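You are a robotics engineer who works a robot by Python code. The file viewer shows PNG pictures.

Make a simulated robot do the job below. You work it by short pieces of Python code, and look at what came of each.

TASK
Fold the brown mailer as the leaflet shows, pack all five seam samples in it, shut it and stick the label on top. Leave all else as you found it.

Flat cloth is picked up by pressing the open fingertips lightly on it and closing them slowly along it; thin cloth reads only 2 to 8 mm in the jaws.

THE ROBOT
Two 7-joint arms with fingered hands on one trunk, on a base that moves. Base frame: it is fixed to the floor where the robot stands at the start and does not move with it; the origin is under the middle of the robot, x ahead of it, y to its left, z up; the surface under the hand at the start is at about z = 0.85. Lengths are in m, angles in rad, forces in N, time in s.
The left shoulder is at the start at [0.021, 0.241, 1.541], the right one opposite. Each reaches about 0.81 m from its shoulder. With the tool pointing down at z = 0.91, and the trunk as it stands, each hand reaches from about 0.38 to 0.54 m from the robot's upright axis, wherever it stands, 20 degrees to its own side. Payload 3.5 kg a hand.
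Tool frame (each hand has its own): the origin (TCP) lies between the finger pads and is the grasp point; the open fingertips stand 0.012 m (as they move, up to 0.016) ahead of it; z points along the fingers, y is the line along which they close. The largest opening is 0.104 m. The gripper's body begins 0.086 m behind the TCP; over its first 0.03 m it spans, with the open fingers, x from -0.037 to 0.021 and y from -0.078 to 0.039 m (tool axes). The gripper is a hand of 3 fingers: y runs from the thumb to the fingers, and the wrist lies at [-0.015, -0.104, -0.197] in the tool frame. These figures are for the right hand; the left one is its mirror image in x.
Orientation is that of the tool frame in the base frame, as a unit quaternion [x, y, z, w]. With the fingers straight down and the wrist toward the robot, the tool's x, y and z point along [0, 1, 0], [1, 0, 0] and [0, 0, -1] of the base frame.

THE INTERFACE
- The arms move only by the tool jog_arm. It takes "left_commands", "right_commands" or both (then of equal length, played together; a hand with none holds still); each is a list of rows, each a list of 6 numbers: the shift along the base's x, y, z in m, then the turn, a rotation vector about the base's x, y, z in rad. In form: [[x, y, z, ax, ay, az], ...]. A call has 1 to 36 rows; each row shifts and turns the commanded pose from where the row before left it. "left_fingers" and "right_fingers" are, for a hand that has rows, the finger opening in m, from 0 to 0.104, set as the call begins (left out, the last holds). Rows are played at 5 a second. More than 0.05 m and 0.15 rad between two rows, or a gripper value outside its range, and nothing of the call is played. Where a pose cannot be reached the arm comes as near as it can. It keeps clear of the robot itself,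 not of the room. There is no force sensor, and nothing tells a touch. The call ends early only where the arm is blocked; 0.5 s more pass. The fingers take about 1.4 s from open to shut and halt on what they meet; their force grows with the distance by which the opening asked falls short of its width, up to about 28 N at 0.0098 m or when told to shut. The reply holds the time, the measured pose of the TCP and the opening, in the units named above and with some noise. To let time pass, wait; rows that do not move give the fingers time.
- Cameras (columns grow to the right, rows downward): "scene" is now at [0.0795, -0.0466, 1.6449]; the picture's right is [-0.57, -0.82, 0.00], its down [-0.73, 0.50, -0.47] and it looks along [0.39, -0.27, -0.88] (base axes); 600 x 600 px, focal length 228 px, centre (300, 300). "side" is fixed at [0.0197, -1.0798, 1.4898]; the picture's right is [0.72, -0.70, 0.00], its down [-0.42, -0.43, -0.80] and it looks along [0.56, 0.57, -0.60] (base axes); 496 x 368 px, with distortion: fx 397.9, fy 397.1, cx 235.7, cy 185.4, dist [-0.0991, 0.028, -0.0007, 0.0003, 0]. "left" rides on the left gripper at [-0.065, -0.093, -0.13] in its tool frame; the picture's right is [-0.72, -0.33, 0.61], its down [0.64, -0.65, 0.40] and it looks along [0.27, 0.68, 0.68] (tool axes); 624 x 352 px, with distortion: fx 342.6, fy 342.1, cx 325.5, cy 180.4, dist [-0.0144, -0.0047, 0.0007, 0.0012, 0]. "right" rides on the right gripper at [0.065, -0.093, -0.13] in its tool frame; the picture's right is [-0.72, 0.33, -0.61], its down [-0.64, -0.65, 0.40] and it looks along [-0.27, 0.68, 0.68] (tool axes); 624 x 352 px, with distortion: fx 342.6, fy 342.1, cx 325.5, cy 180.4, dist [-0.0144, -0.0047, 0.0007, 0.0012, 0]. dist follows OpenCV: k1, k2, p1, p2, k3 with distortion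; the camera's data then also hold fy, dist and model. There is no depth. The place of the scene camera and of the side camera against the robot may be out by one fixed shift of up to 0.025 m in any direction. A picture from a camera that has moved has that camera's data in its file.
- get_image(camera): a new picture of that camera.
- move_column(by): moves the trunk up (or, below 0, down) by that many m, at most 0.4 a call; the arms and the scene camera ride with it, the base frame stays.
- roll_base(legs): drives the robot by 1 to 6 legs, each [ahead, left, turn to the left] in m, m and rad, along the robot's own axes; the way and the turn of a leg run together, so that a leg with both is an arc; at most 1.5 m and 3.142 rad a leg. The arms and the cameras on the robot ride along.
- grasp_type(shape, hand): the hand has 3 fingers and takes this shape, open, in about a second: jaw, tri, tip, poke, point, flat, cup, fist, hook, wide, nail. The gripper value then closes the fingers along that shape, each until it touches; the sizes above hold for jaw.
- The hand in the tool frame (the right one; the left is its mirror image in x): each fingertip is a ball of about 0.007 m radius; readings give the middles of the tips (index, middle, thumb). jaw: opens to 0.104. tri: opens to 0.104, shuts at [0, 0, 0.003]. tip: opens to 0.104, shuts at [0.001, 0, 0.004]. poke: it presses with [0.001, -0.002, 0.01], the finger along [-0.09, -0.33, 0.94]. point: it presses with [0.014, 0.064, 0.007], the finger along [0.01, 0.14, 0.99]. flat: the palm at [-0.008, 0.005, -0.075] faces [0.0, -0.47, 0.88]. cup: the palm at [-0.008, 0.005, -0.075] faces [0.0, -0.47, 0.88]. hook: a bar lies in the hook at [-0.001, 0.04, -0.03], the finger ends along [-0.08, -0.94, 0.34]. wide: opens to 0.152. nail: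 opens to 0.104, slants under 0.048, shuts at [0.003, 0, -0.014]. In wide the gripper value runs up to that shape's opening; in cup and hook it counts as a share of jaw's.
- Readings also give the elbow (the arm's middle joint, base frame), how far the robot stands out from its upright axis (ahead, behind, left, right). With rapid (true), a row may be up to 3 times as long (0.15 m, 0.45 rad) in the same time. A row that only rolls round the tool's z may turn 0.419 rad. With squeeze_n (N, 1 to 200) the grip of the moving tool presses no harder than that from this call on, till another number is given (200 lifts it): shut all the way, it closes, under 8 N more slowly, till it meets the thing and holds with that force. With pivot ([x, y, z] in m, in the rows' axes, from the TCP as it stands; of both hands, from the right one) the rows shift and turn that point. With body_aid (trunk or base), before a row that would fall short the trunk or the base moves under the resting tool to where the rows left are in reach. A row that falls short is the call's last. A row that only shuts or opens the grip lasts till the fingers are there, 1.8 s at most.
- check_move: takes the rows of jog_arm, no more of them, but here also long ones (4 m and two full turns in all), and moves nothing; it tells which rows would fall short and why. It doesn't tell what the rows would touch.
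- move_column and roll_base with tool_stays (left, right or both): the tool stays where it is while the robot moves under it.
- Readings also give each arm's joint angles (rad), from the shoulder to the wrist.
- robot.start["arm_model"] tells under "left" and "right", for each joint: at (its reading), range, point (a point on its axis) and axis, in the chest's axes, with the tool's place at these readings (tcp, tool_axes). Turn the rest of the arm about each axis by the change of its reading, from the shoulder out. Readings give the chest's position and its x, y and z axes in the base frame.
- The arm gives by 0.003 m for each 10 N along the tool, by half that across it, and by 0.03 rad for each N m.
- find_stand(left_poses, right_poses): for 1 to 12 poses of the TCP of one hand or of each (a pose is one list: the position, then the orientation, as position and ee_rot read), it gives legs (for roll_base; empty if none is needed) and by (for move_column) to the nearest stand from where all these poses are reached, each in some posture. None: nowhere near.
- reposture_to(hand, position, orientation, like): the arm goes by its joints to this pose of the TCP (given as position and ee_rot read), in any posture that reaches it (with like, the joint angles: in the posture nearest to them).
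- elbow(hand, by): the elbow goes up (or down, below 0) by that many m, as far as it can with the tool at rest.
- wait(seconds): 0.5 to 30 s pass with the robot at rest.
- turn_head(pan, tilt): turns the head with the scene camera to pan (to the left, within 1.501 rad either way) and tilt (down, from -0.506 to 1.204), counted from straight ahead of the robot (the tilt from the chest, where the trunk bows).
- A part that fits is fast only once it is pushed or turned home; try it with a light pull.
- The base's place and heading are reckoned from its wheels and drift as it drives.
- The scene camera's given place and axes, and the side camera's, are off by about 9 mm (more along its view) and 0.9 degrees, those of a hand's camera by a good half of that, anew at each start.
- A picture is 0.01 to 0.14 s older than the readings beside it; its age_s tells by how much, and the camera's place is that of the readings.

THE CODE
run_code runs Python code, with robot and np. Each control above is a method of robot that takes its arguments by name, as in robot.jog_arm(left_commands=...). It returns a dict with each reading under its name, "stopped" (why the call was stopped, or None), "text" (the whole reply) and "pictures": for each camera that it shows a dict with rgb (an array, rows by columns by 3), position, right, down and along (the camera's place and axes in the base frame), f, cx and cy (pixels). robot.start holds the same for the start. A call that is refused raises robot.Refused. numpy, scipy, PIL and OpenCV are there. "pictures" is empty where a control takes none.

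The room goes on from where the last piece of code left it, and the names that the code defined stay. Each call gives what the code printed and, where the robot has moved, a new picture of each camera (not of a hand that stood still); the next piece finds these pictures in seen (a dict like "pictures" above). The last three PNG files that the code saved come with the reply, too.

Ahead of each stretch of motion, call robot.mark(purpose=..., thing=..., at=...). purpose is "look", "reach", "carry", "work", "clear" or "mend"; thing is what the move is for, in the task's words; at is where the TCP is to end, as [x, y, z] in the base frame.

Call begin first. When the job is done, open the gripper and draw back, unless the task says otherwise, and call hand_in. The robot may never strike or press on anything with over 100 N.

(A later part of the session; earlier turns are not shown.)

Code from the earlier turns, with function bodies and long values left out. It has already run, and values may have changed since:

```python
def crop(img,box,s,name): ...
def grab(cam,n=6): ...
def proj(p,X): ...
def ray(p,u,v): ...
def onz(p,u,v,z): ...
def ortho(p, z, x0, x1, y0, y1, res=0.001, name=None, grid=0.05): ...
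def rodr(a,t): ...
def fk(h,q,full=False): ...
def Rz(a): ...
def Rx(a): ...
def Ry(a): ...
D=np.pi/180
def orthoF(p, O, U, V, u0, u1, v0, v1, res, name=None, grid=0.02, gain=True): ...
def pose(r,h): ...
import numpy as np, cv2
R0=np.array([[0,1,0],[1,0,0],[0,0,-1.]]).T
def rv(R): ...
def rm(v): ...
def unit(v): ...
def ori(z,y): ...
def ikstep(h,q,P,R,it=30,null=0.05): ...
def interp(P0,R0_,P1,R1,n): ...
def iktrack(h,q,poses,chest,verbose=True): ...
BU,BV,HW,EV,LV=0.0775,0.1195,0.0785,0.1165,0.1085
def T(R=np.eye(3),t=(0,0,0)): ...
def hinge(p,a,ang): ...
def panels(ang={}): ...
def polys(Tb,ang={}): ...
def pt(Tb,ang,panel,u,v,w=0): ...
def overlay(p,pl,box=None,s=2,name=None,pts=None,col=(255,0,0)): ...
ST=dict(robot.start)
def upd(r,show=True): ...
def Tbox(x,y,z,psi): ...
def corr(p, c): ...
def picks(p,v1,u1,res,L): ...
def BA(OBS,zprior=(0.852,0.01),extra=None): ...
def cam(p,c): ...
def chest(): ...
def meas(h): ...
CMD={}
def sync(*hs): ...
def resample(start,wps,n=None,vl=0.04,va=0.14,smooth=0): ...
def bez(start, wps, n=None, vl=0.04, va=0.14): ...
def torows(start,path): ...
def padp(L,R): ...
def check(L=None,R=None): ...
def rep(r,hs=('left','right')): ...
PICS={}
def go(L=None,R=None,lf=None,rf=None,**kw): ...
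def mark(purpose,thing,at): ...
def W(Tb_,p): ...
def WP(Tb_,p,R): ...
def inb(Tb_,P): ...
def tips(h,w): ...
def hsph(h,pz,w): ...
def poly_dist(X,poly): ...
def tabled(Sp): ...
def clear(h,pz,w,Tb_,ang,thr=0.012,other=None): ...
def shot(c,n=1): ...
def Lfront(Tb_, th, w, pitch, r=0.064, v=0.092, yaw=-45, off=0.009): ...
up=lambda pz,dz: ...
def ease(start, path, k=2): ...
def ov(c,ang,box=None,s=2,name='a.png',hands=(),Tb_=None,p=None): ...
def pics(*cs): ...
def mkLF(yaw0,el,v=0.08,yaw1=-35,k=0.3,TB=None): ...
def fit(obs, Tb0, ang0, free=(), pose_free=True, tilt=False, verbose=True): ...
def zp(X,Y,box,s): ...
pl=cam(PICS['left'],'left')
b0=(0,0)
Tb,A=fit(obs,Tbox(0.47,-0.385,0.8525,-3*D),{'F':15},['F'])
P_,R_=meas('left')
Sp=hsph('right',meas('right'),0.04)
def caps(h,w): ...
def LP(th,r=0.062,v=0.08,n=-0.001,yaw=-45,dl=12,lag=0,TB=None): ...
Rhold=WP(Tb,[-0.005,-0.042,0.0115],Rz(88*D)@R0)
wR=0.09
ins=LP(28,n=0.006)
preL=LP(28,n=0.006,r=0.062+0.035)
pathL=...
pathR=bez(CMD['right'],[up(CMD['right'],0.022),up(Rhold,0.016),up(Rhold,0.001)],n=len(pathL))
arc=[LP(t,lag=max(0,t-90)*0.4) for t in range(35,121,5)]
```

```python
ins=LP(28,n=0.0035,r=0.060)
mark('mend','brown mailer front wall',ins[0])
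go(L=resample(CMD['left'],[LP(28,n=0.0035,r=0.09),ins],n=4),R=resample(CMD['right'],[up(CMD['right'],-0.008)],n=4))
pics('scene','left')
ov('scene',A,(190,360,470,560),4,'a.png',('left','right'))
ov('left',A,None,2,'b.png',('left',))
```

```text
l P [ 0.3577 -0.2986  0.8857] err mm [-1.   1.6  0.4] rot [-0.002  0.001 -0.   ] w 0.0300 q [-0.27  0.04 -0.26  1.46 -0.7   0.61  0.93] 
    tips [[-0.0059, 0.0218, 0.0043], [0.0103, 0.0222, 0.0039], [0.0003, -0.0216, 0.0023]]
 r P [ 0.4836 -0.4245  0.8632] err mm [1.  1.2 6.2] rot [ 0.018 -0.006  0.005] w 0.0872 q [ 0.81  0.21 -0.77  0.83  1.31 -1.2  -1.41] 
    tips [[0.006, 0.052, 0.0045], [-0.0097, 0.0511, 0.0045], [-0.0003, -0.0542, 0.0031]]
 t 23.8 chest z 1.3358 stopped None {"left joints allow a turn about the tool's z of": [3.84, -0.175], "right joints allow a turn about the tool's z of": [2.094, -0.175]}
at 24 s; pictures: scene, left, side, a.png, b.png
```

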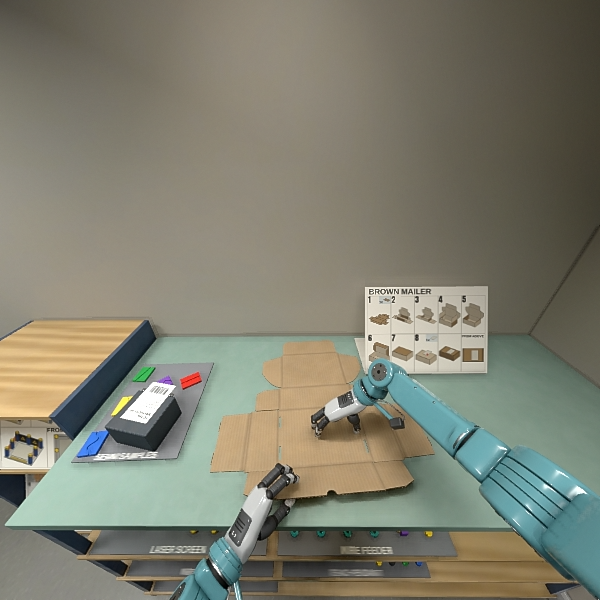

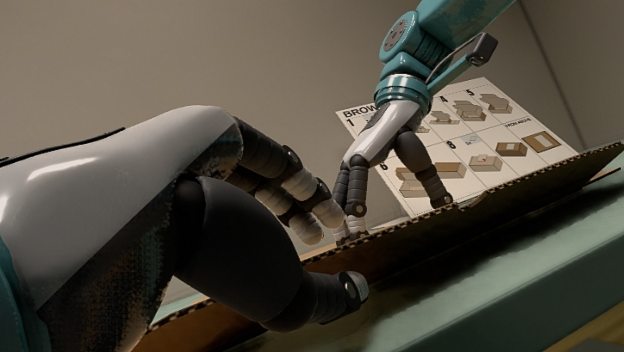

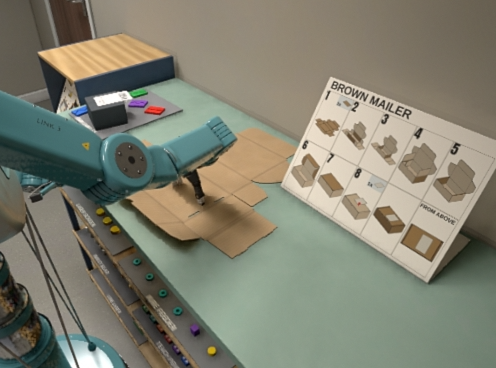

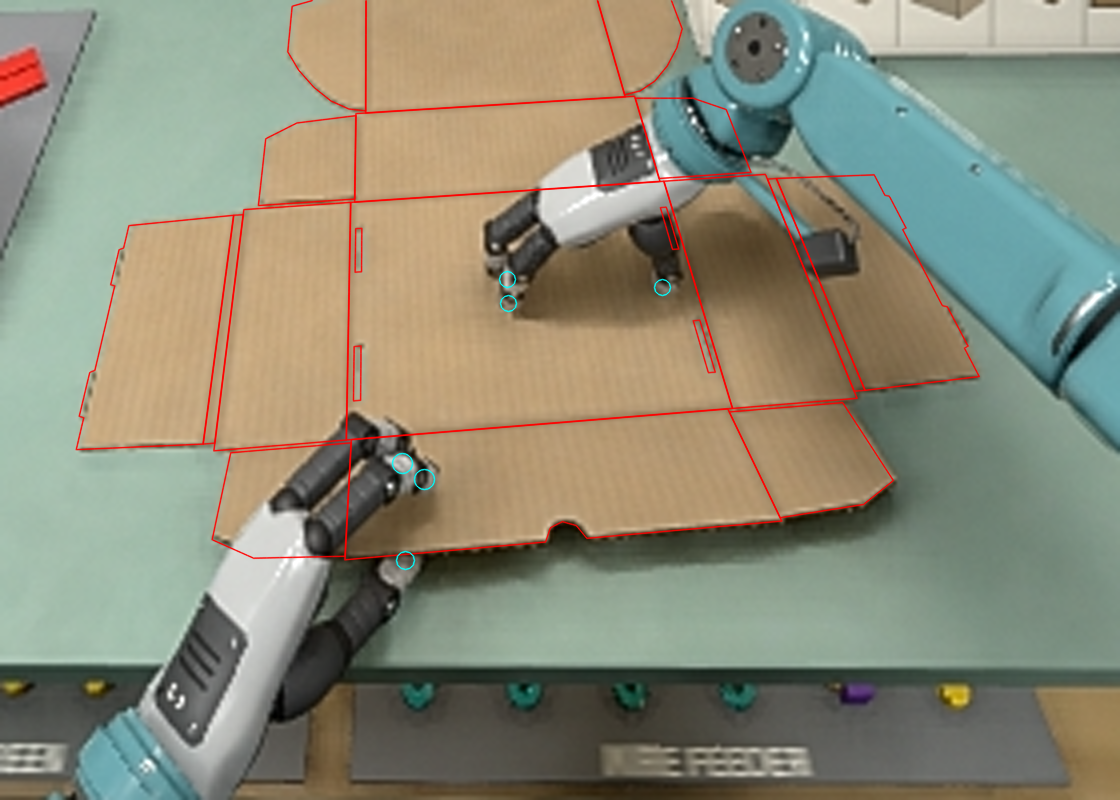

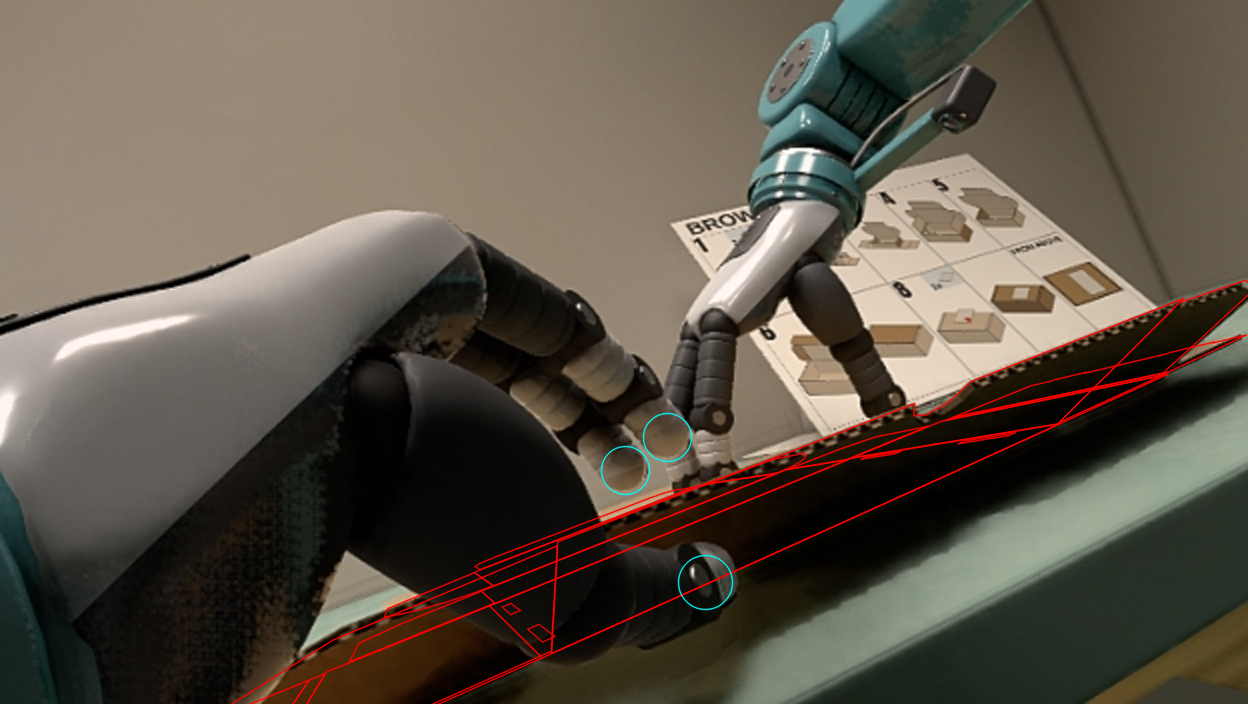

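```python
mark('work','brown mailer front wall',LP(65,r=0.06)[0])
go(L=[CMD['left']],lf=0.0,squeeze_n=20)
go(L=resample(CMD['left'],[LP(t,r=0.06) for t in range(35,66,5)],vl=0.008,va=0.11))
print('R',ST['right_position'],ST['right_fingertips'])
pics('scene','left','right')
A={'F':65}
ov('scene',A,(190,360,470,560),4,'a.png',('left','right'))
ov('left',A,None,2,'b.png',('left',))
ov('right',A,None,2,'c.png',('left',))
```

```text
l P [ 0.3566 -0.2991  0.8841] err mm [-2.1  1.1 -1.2] rot [-0.003  0.003  0.004] w 0.0007 q [-0.27  0.04 -0.26  1.46 -0.7   0.61  0.93] 
    tips [[-0.0104, 0.0012, 0.0031], [0.0094, 0.0022, 0.0025], [-0.0011, -0.0112, 0.0032]]
 t 25.9 chest z 1.3357 stopped None {"left joints allow a turn about the tool's z of": [3.84, -0.175]}
 l P [ 0.3813 -0.3016  0.9083] err mm [-3.7 -1.1 -0.3] rot [-0.     0.     0.005] w 0.0014 q [ 0.24  0.62 -1.01  1.83 -0.27 -0.35  1.61] 
    tips [[-0.0036, 0.0017, 0.0016], [0.0101, 0.0026, 0.0031], [-0.0001, -0.0099, 0.0023]]
 t 27.7 chest z 1.3357 stopped None {"left joints allow a turn about the tool's z of": [5.236, -2.793]}
R [0.4842, -0.425, 0.8642] [[0.006, 0.052, 0.0045], [-0.011, 0.0525, 0.0041], [0.0002, -0.0526, 0.003]]
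at 28 s; pictures: scene, left, side, a.png, b.png, c.png
```

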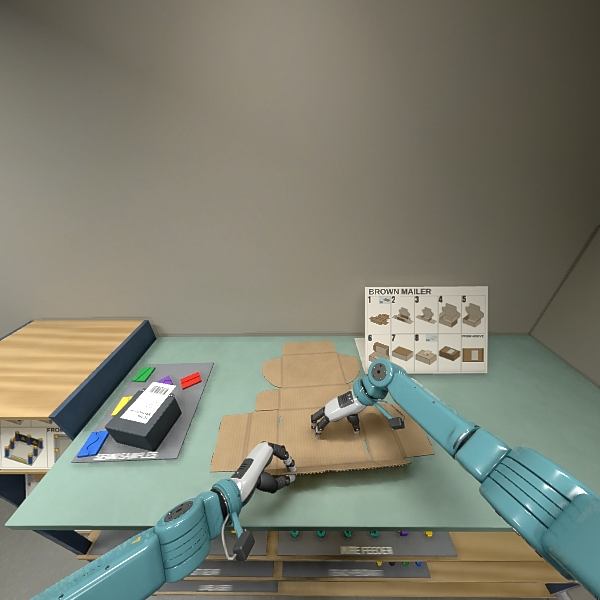

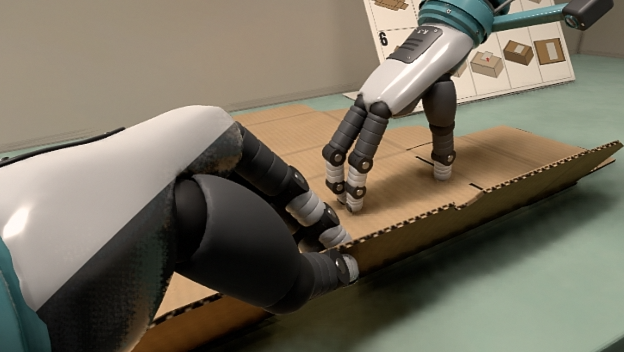

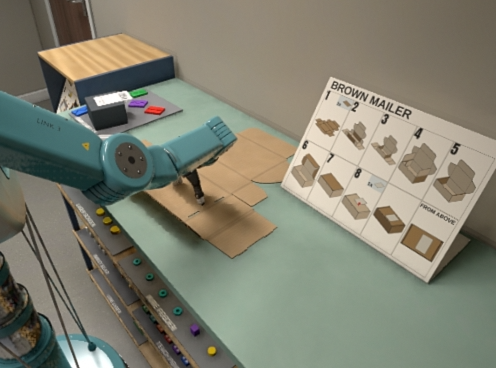

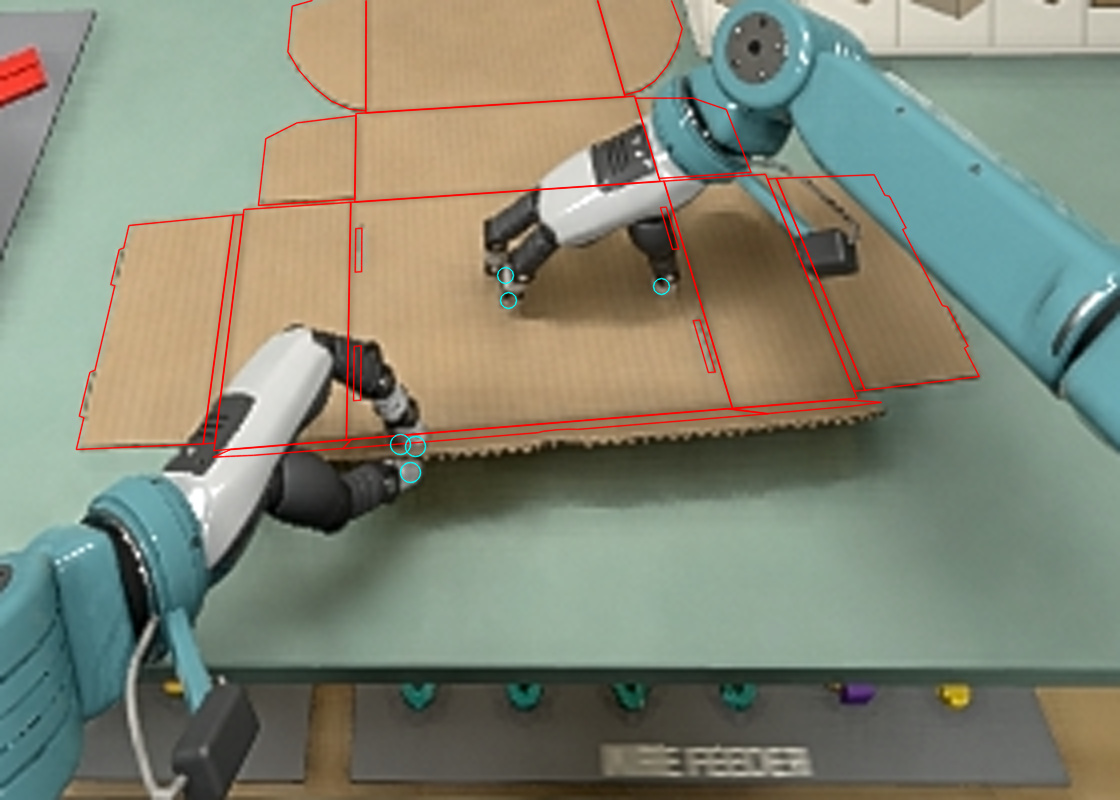

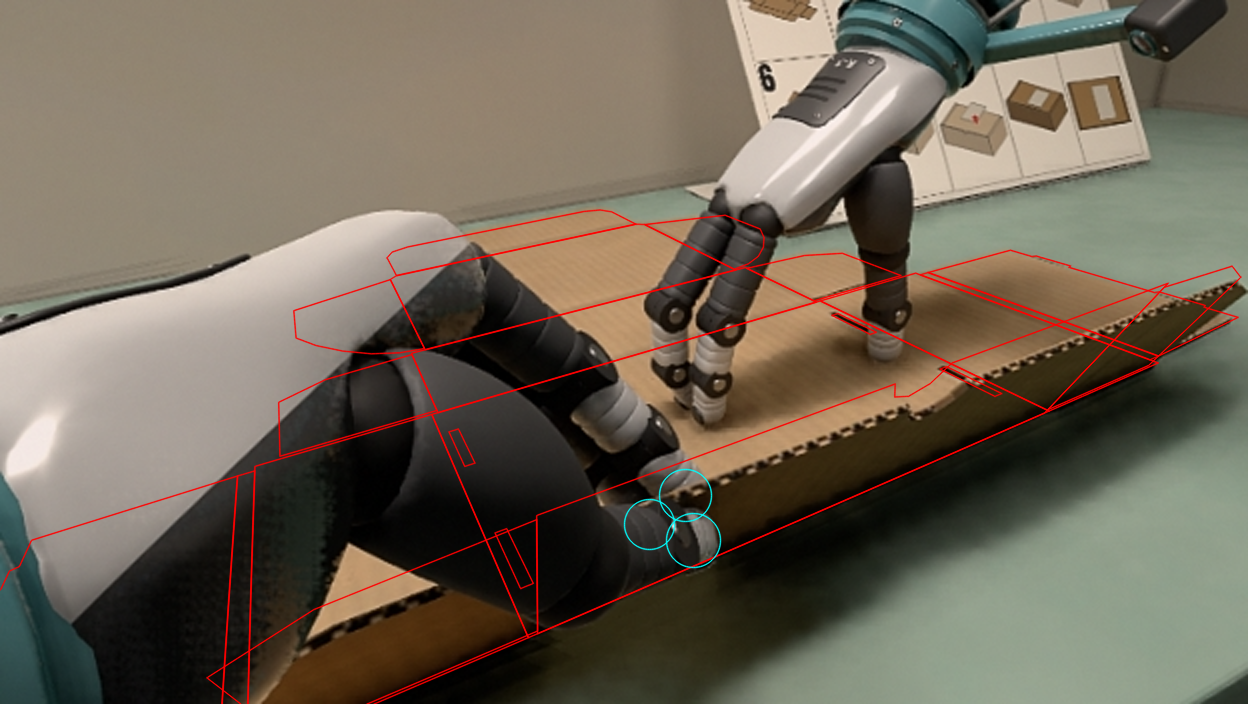

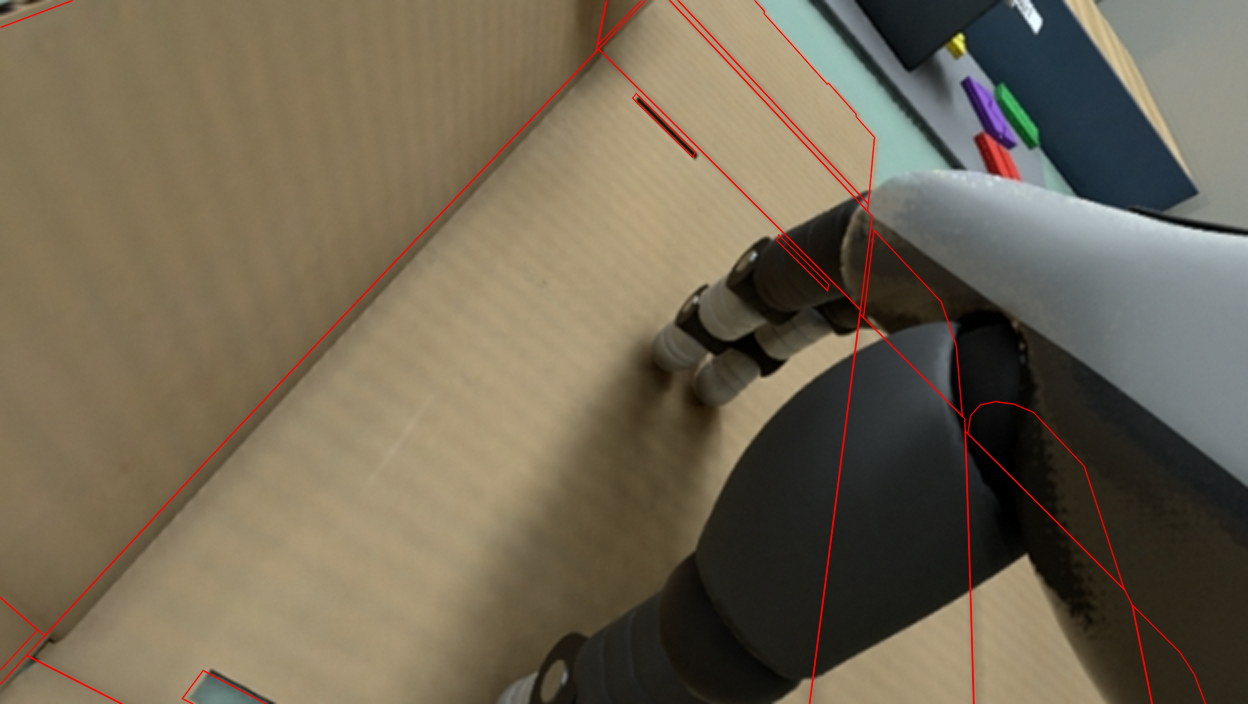

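```python
f=lambda t: LP(t,r=0.06,lag=max(0,t-95)*0.4)
path=resample(CMD['left'],[f(t) for t in range(70,127,4)],vl=0.009,va=0.12)
if check(L=path):
    mark('work','brown mailer front wall',path[-1][0])
    go(L=path)
print('R',ST['right_position'],ST['right_fingertips'])
pics('scene','left','right')
A={'F':120}
ov('scene',A,(190,360,470,560),4,'a.png',('left','right'))
ov('left',A,None,2,'b.png',('left',))
ov('right',A,None,2,'c.png',('left',))
```

```text
check(9 rows/1): every row is in reach
 l P [ 0.4449 -0.3012  0.9045] err mm [-2.5  0.   1.2] rot [-0.     0.002  0.004] w 0.0014 q [ 1.09  0.53 -1.68  1.32  1.75 -0.5   0.89] 
    tips [[-0.0055, 0.0023, 0.0032], [0.0101, 0.0016, 0.0029], [-0.0016, -0.0091, 0.0025]]
 t 29.9 chest z 1.3358 stopped None {"left joints allow a turn about the tool's z of": [1.047, -1.396]}
R [0.484, -0.4248, 0.8642] [[0.006, 0.052, 0.0045], [-0.0111, 0.0526, 0.0042], [-0.0005, -0.0533, 0.0023]]
at 30 s; pictures: scene, left, side, a.png, b.png, c.png
```

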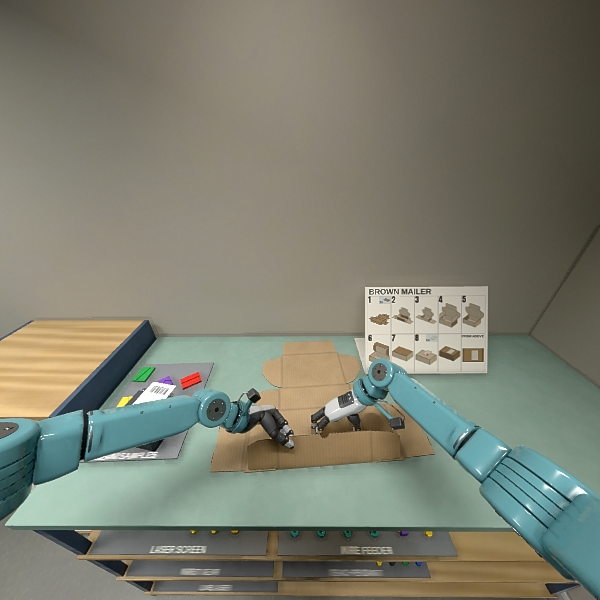

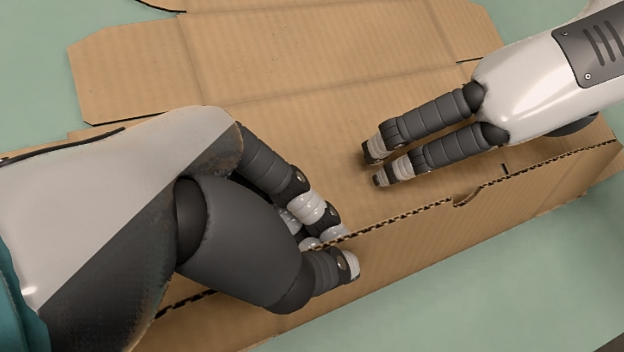

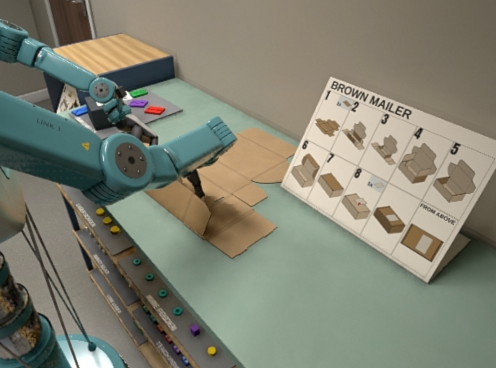

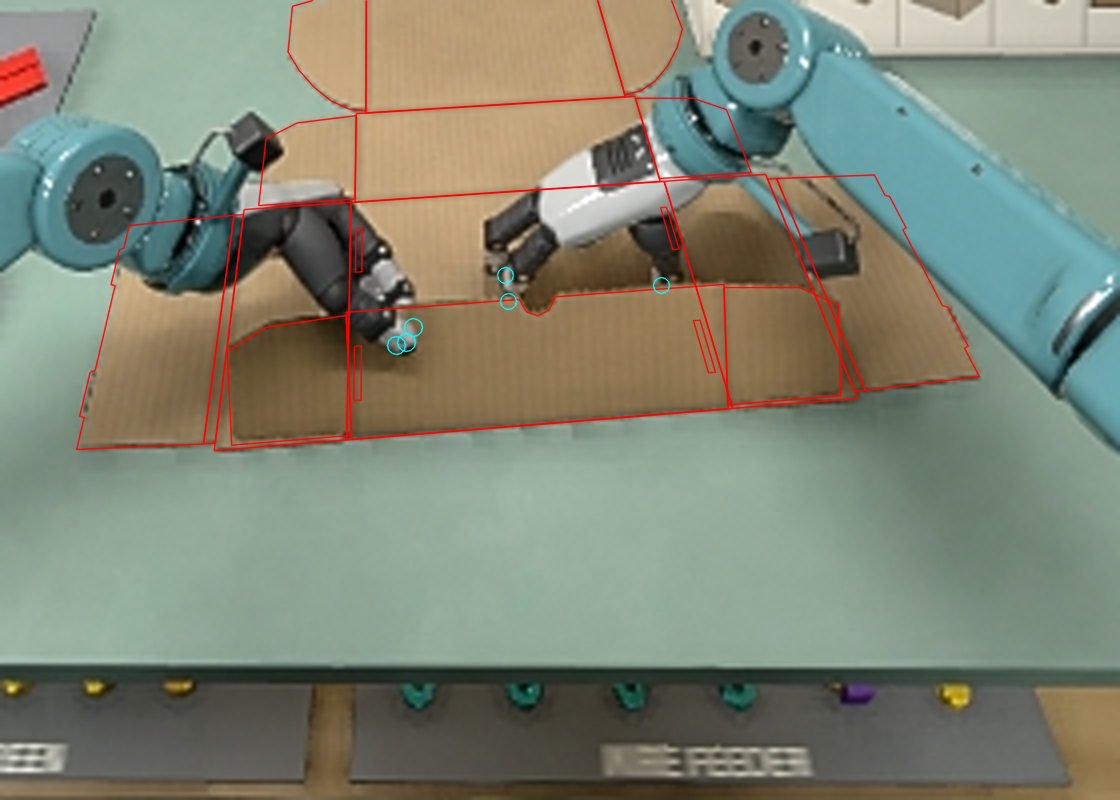

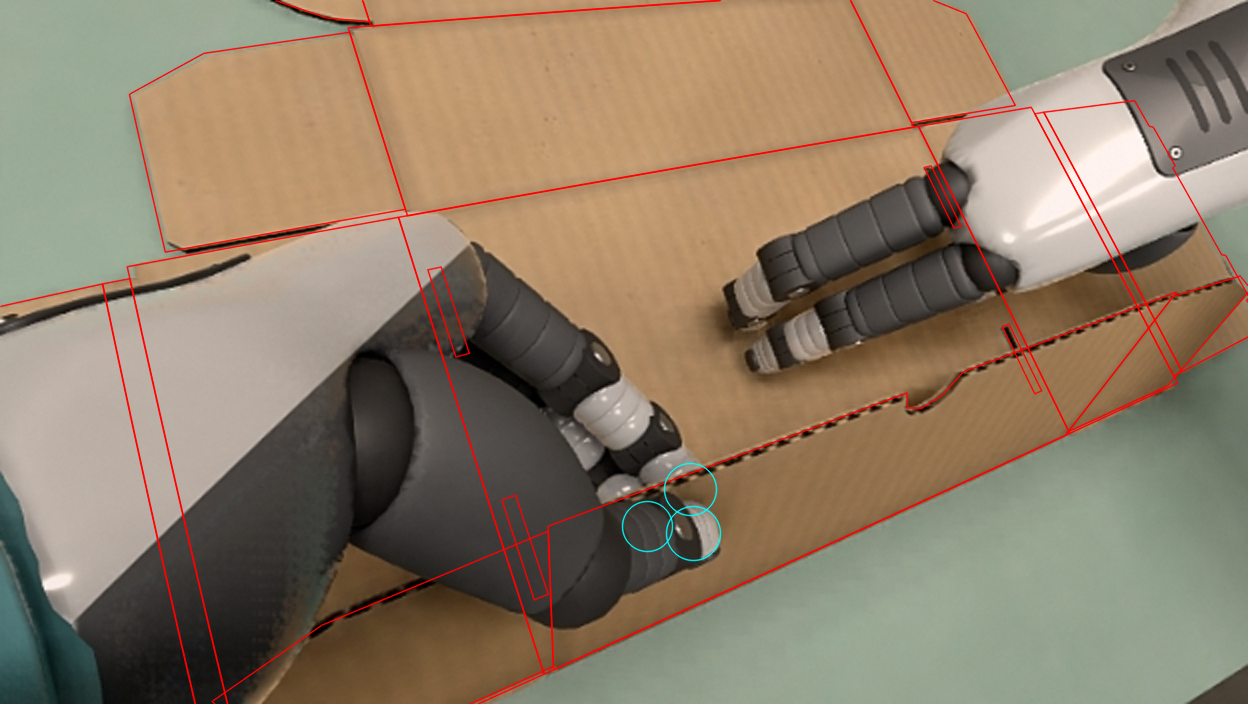

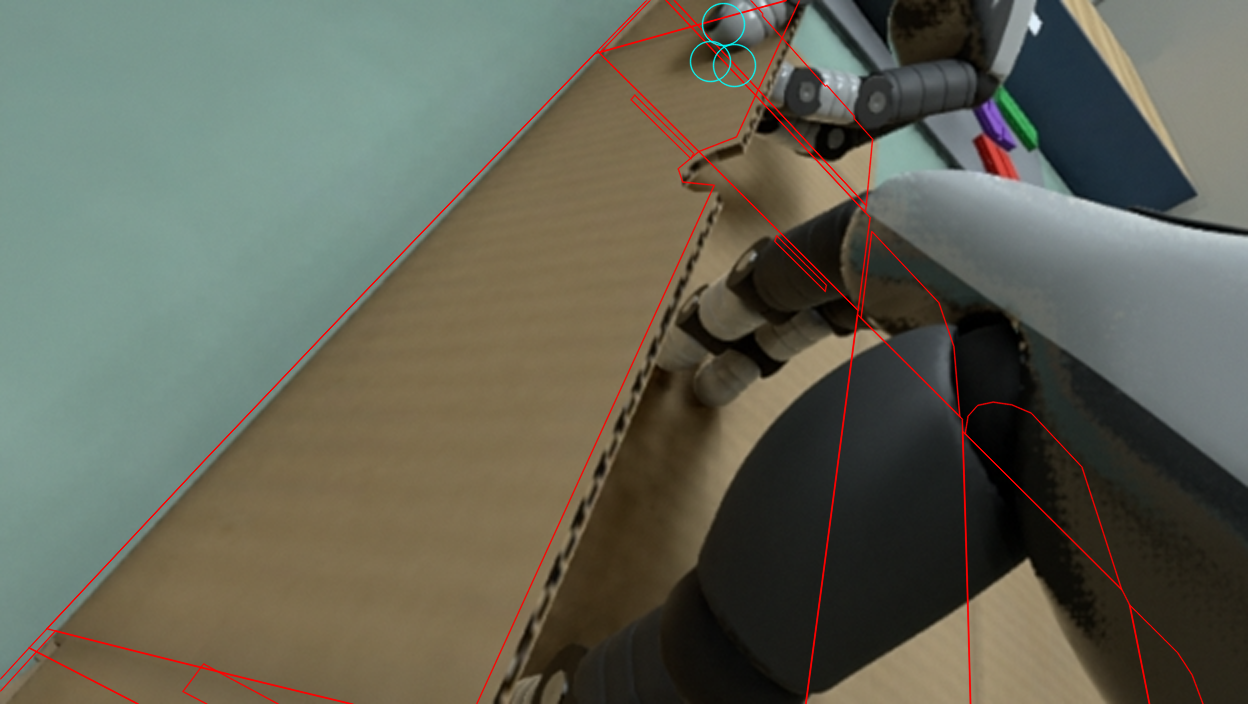

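```python
path=resample(CMD['left'],[f(t) for t in range(122,93,-4)],n=5)
mark('work','brown mailer front wall',path[-1][0])
go(L=path,lf=0.032)
pics('scene','left','right')
A={'F':90}
ov('scene',A,(190,360,470,560),4,'a.png',('left','right'))
ov('left',A,None,2,'b.png',('left',))
ov('right',A,None,2,'c.png',('left',))
```

```text
l P [ 0.4149 -0.3028  0.914 ] err mm [-0.6 -2.  -0.4] rot [-0.003  0.004  0.001] w 0.0346 q [ 0.94  0.68 -1.61  1.69  0.65 -0.38  1.65] 
    tips [[-0.0057, 0.0227, 0.004], [0.0117, 0.0224, 0.0048], [0.0002, -0.0263, 0.0027]]
 t 32.1 chest z 1.3361 stopped None {"left joints allow a turn about the tool's z of": [1.745, -2.443]}
at 32 s; pictures: scene, left, side, a.png, b.png, c.png
```

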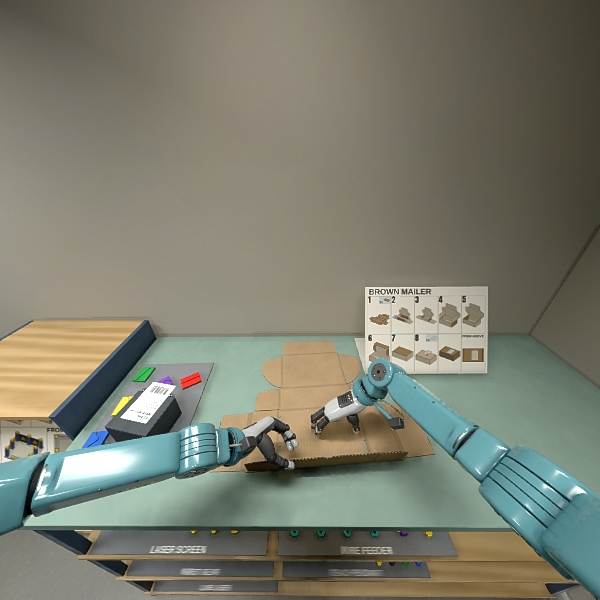

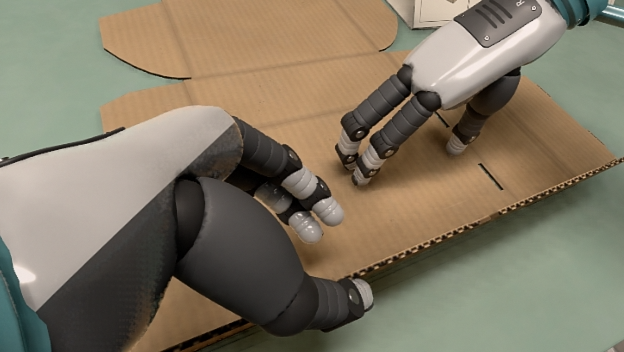

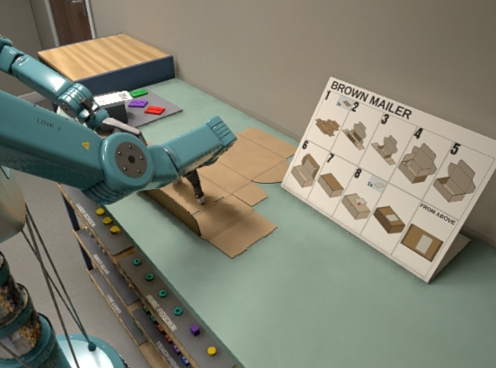

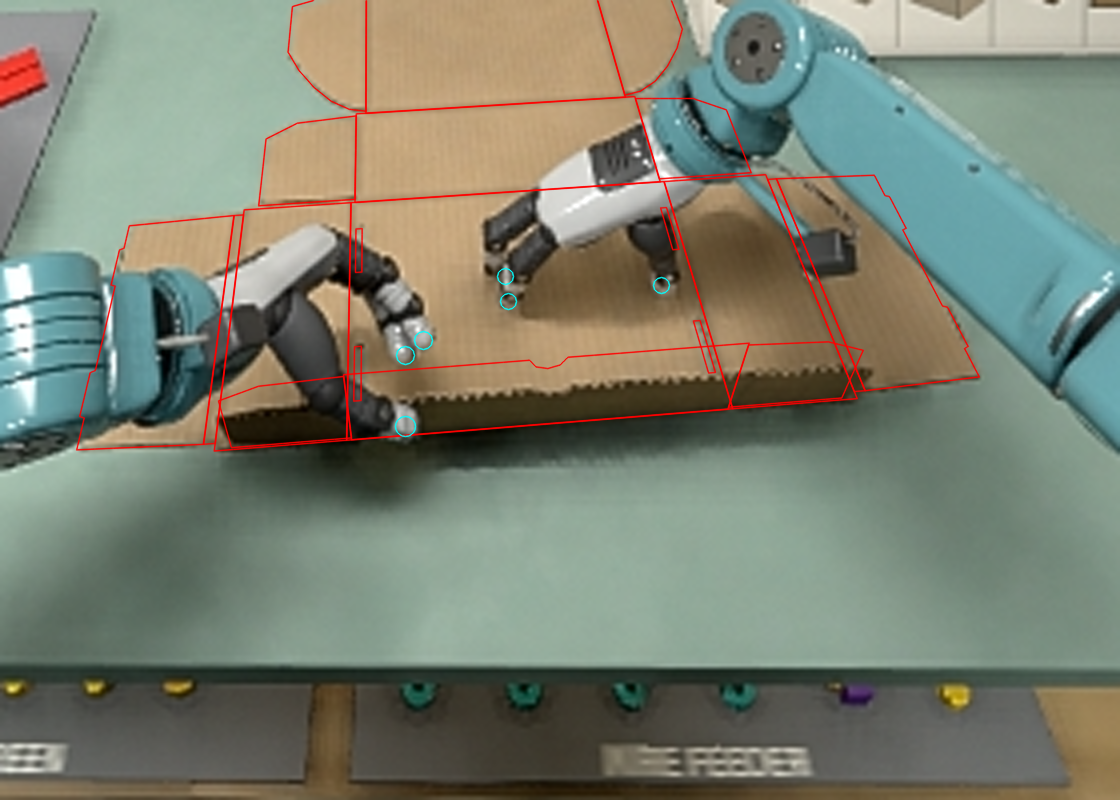

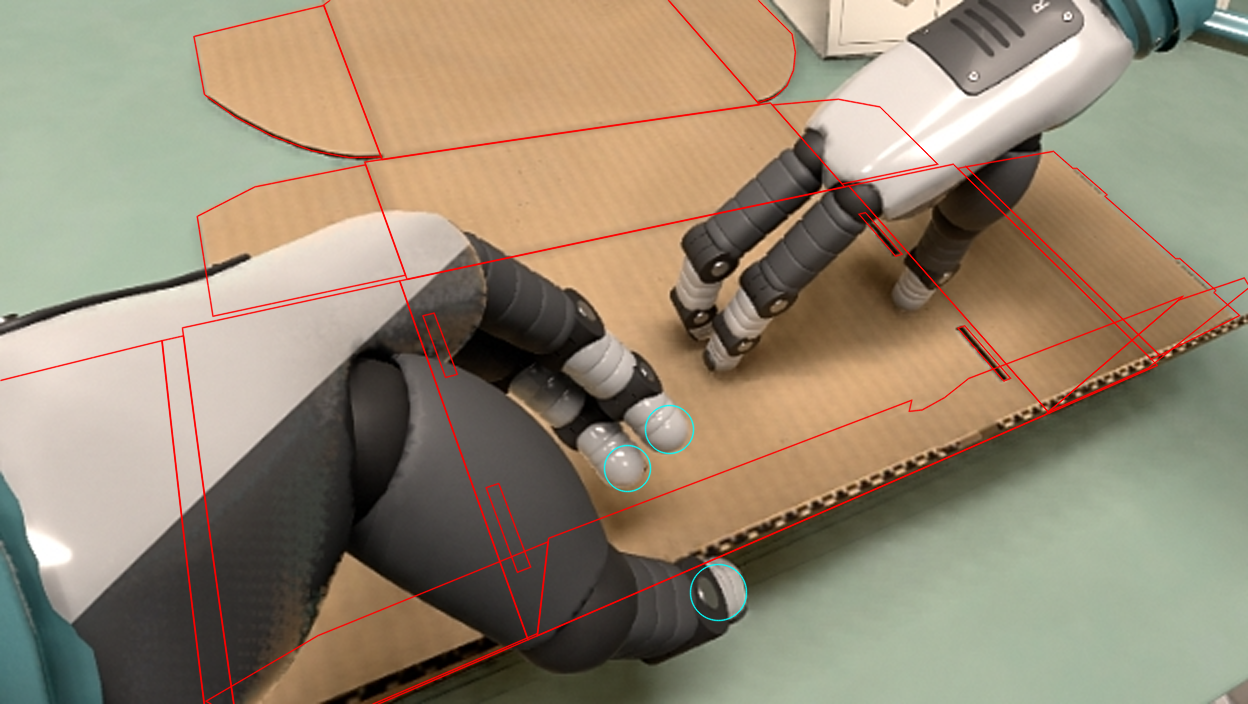

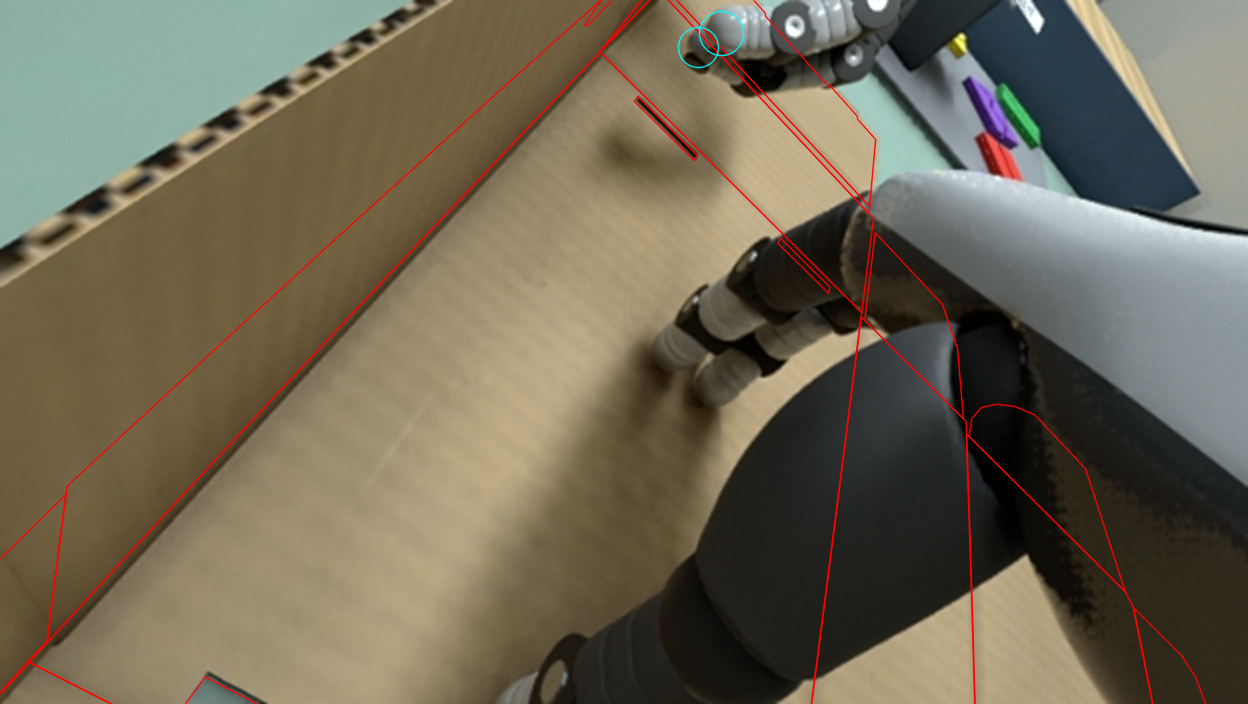

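```python
ps=cam(PICS['scene'],'scene');pl=cam(PICS['left'],'left');pr_=cam(PICS['right'],'right')
top=((-0.156,0.1),(-0.156,-0.1))
obs=[(pl,zp(720,545,b0,2),'F',top),(pl,zp(1050,406,b0,2),'F',top),(pr_,zp(200,130,b0,2),'F',top),(pr_,zp(400,20,b0,2),'F',top),(ps,zp(650,380,(190,360),4),'F',top)]
_,A=fit(obs,Tb,{'F':80},['F'],pose_free=False)
P_,R_=meas('left')
M=Tb@panels(A)['F'][0]
for t in ST['left_fingertips']: print(inb(M,P_+R_@np.array(t)).round(4))
print(clear('left',meas('left'),0.036,Tb,A))
crop(PICS['left']['rgb'],(270,230,420,352),7,'a.png')
crop(PICS['scene']['rgb'],(240,420,320,490),12,'b.png')
```

```text
pos [ 0.4881 -0.3838  0.8525] yaw -0.7 tilt [0. 0. 1.] {'F': 79.0} res [1.  1.7 0.6 2.4 0.2]
[-0.1296  0.07    0.0352]
[-0.1173  0.0817  0.0313]
[-0.1459  0.0822 -0.0098]
{'F': '1(y-26,z2)', 'eFL': '11(y-37,z-30)'}
at 32 s; pictures: a.png, b.png
```

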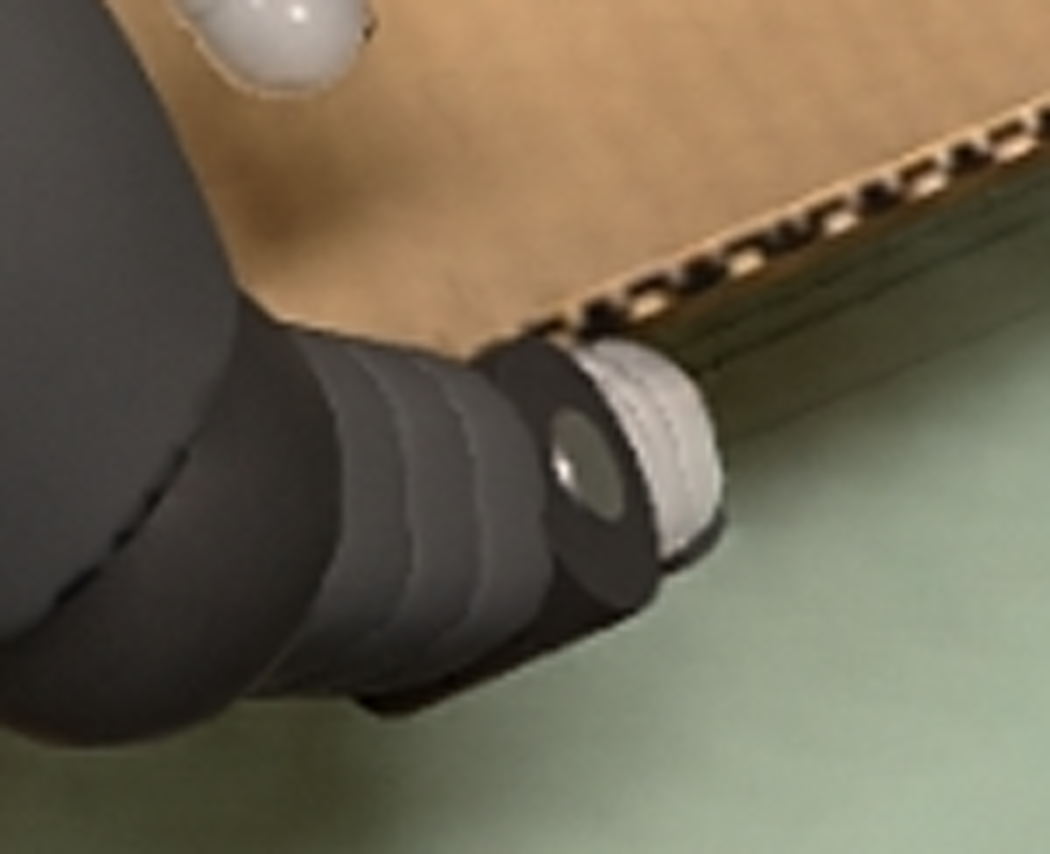

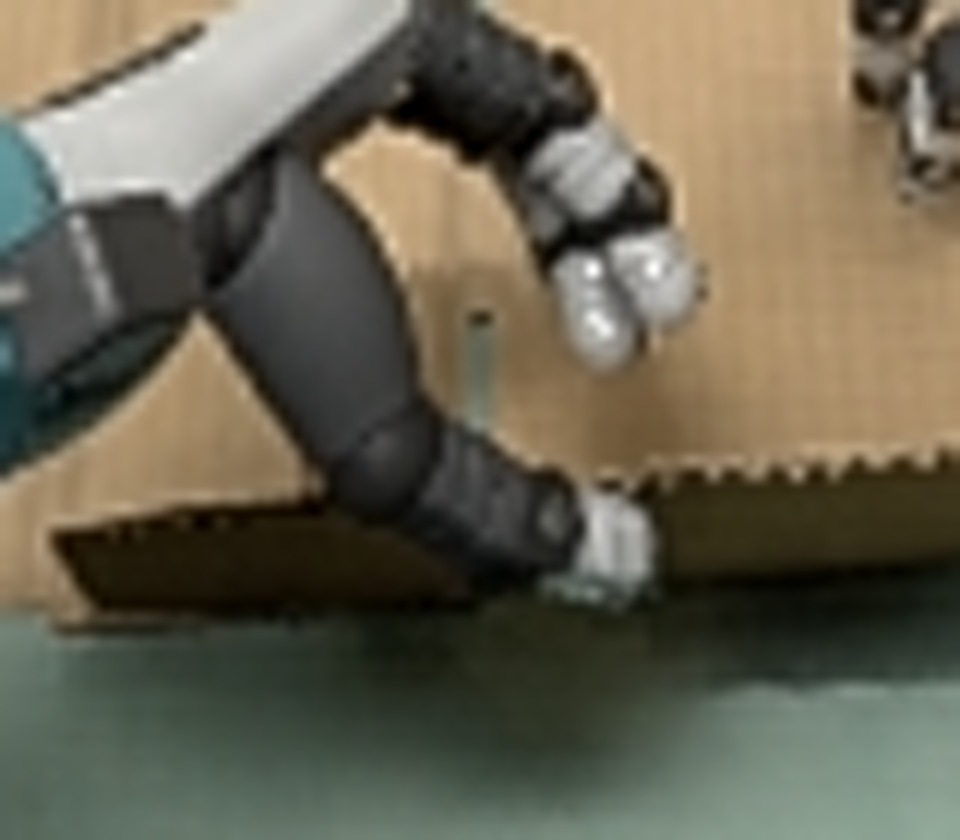

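```python
g=lambda t: LP(t,r=0.058,lag=(t-94)*0.5)
path=resample(CMD['left'],[g(t) for t in (88,82,76,72)],n=3)
mark('work','brown mailer front wall',path[-1][0])
go(L=path)
pics('scene','left','right')
ov('scene',{'F':60},(190,360,470,560),4,'a.png',('left','right'))
ov('left',{'F':60},None,2,'b.png',('left',))
```

```text
l P [ 0.3928 -0.3013  0.9083] err mm [-0.2 -0.7 -1.2] rot [-0.001  0.002 -0.002] w 0.0335 q [ 0.65  0.7  -1.38  1.8   0.2  -0.44  1.72] 
    tips [[-0.0057, 0.0227, 0.004], [0.0117, 0.0224, 0.0048], [0.0001, -0.0248, 0.0038]]
 t 33.3 chest z 1.3361 stopped None {"left joints allow a turn about the tool's z of": [5.76, -2.793]}
at 33 s; pictures: scene, left, side, a.png, b.png
```

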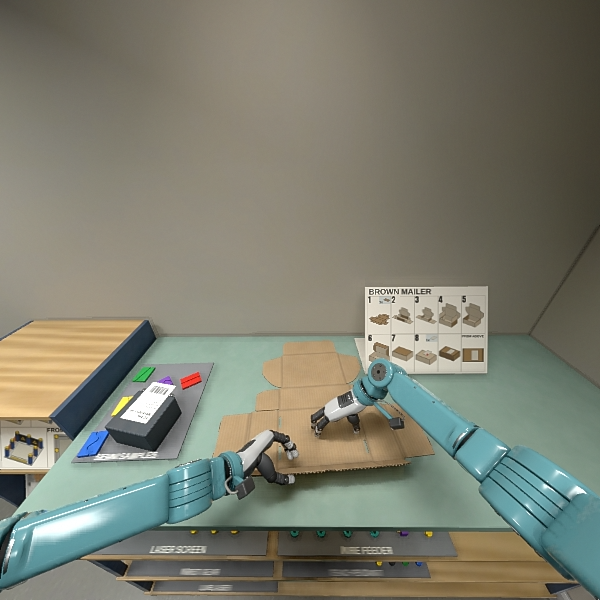

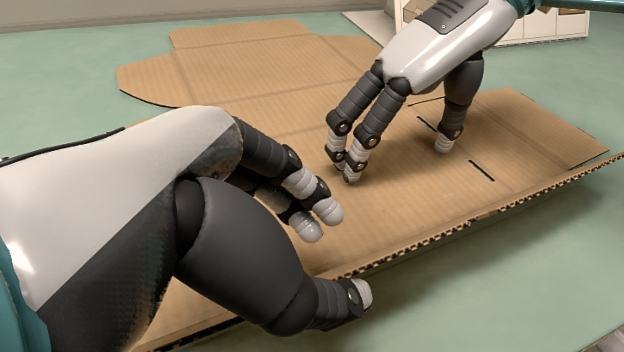

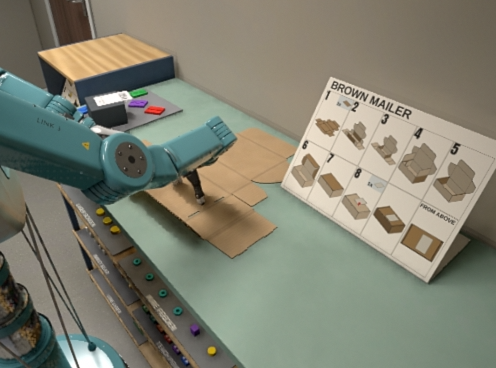

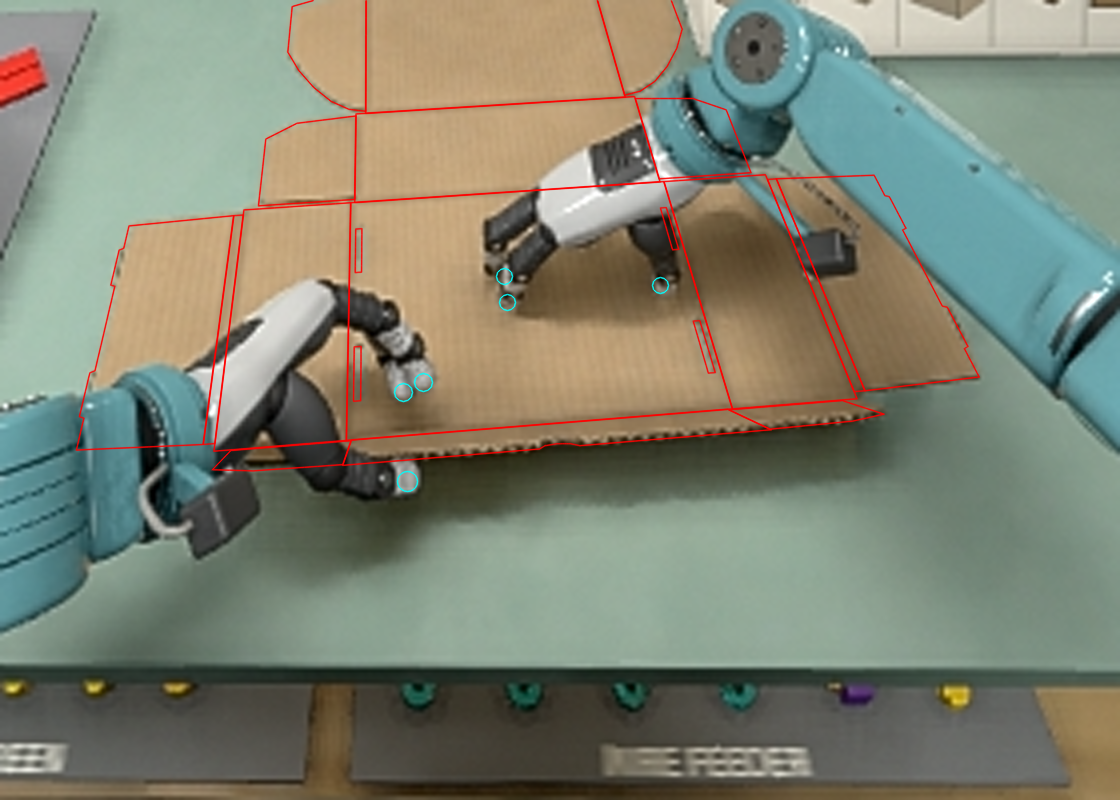

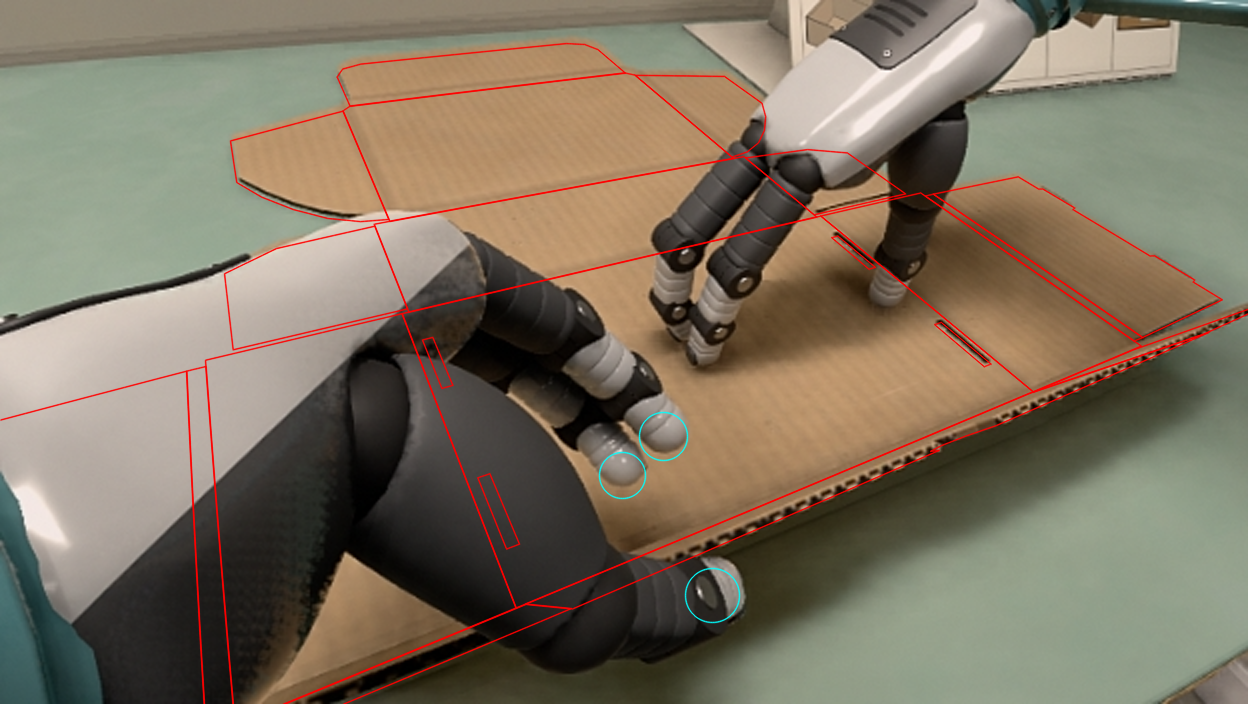

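```python
g=lambda t: LP(t,r=0.058,lag=(t-94)*0.4)
path=resample(CMD['left'],[g(t) for t in (65,58,52)],n=3)
mark('work','brown mailer front wall',path[-1][0])
go(L=path)
pics('scene','left')
ov('scene',{'F':45},(190,360,470,560),4,'a.png',('left','right'))
ov('left',{'F':45},None,2,'b.png',('left',))
```

```text
l P [ 0.3735 -0.3009  0.8984] err mm [-1.4 -0.5 -1.3] rot [ 0.005  0.002 -0.001] w 0.0324 q [ 0.33  0.66 -1.15  1.82 -0.3  -0.38  1.76] 
    tips [[-0.0057, 0.0227, 0.004], [0.0117, 0.0224, 0.0048], [-0.0005, -0.0244, 0.0036]]
 t 34.4 chest z 1.3358 stopped None {"left joints allow a turn about the tool's z of": [5.236, -2.793]}
at 34 s; pictures: scene, right, left, side, a.png, b.png
```

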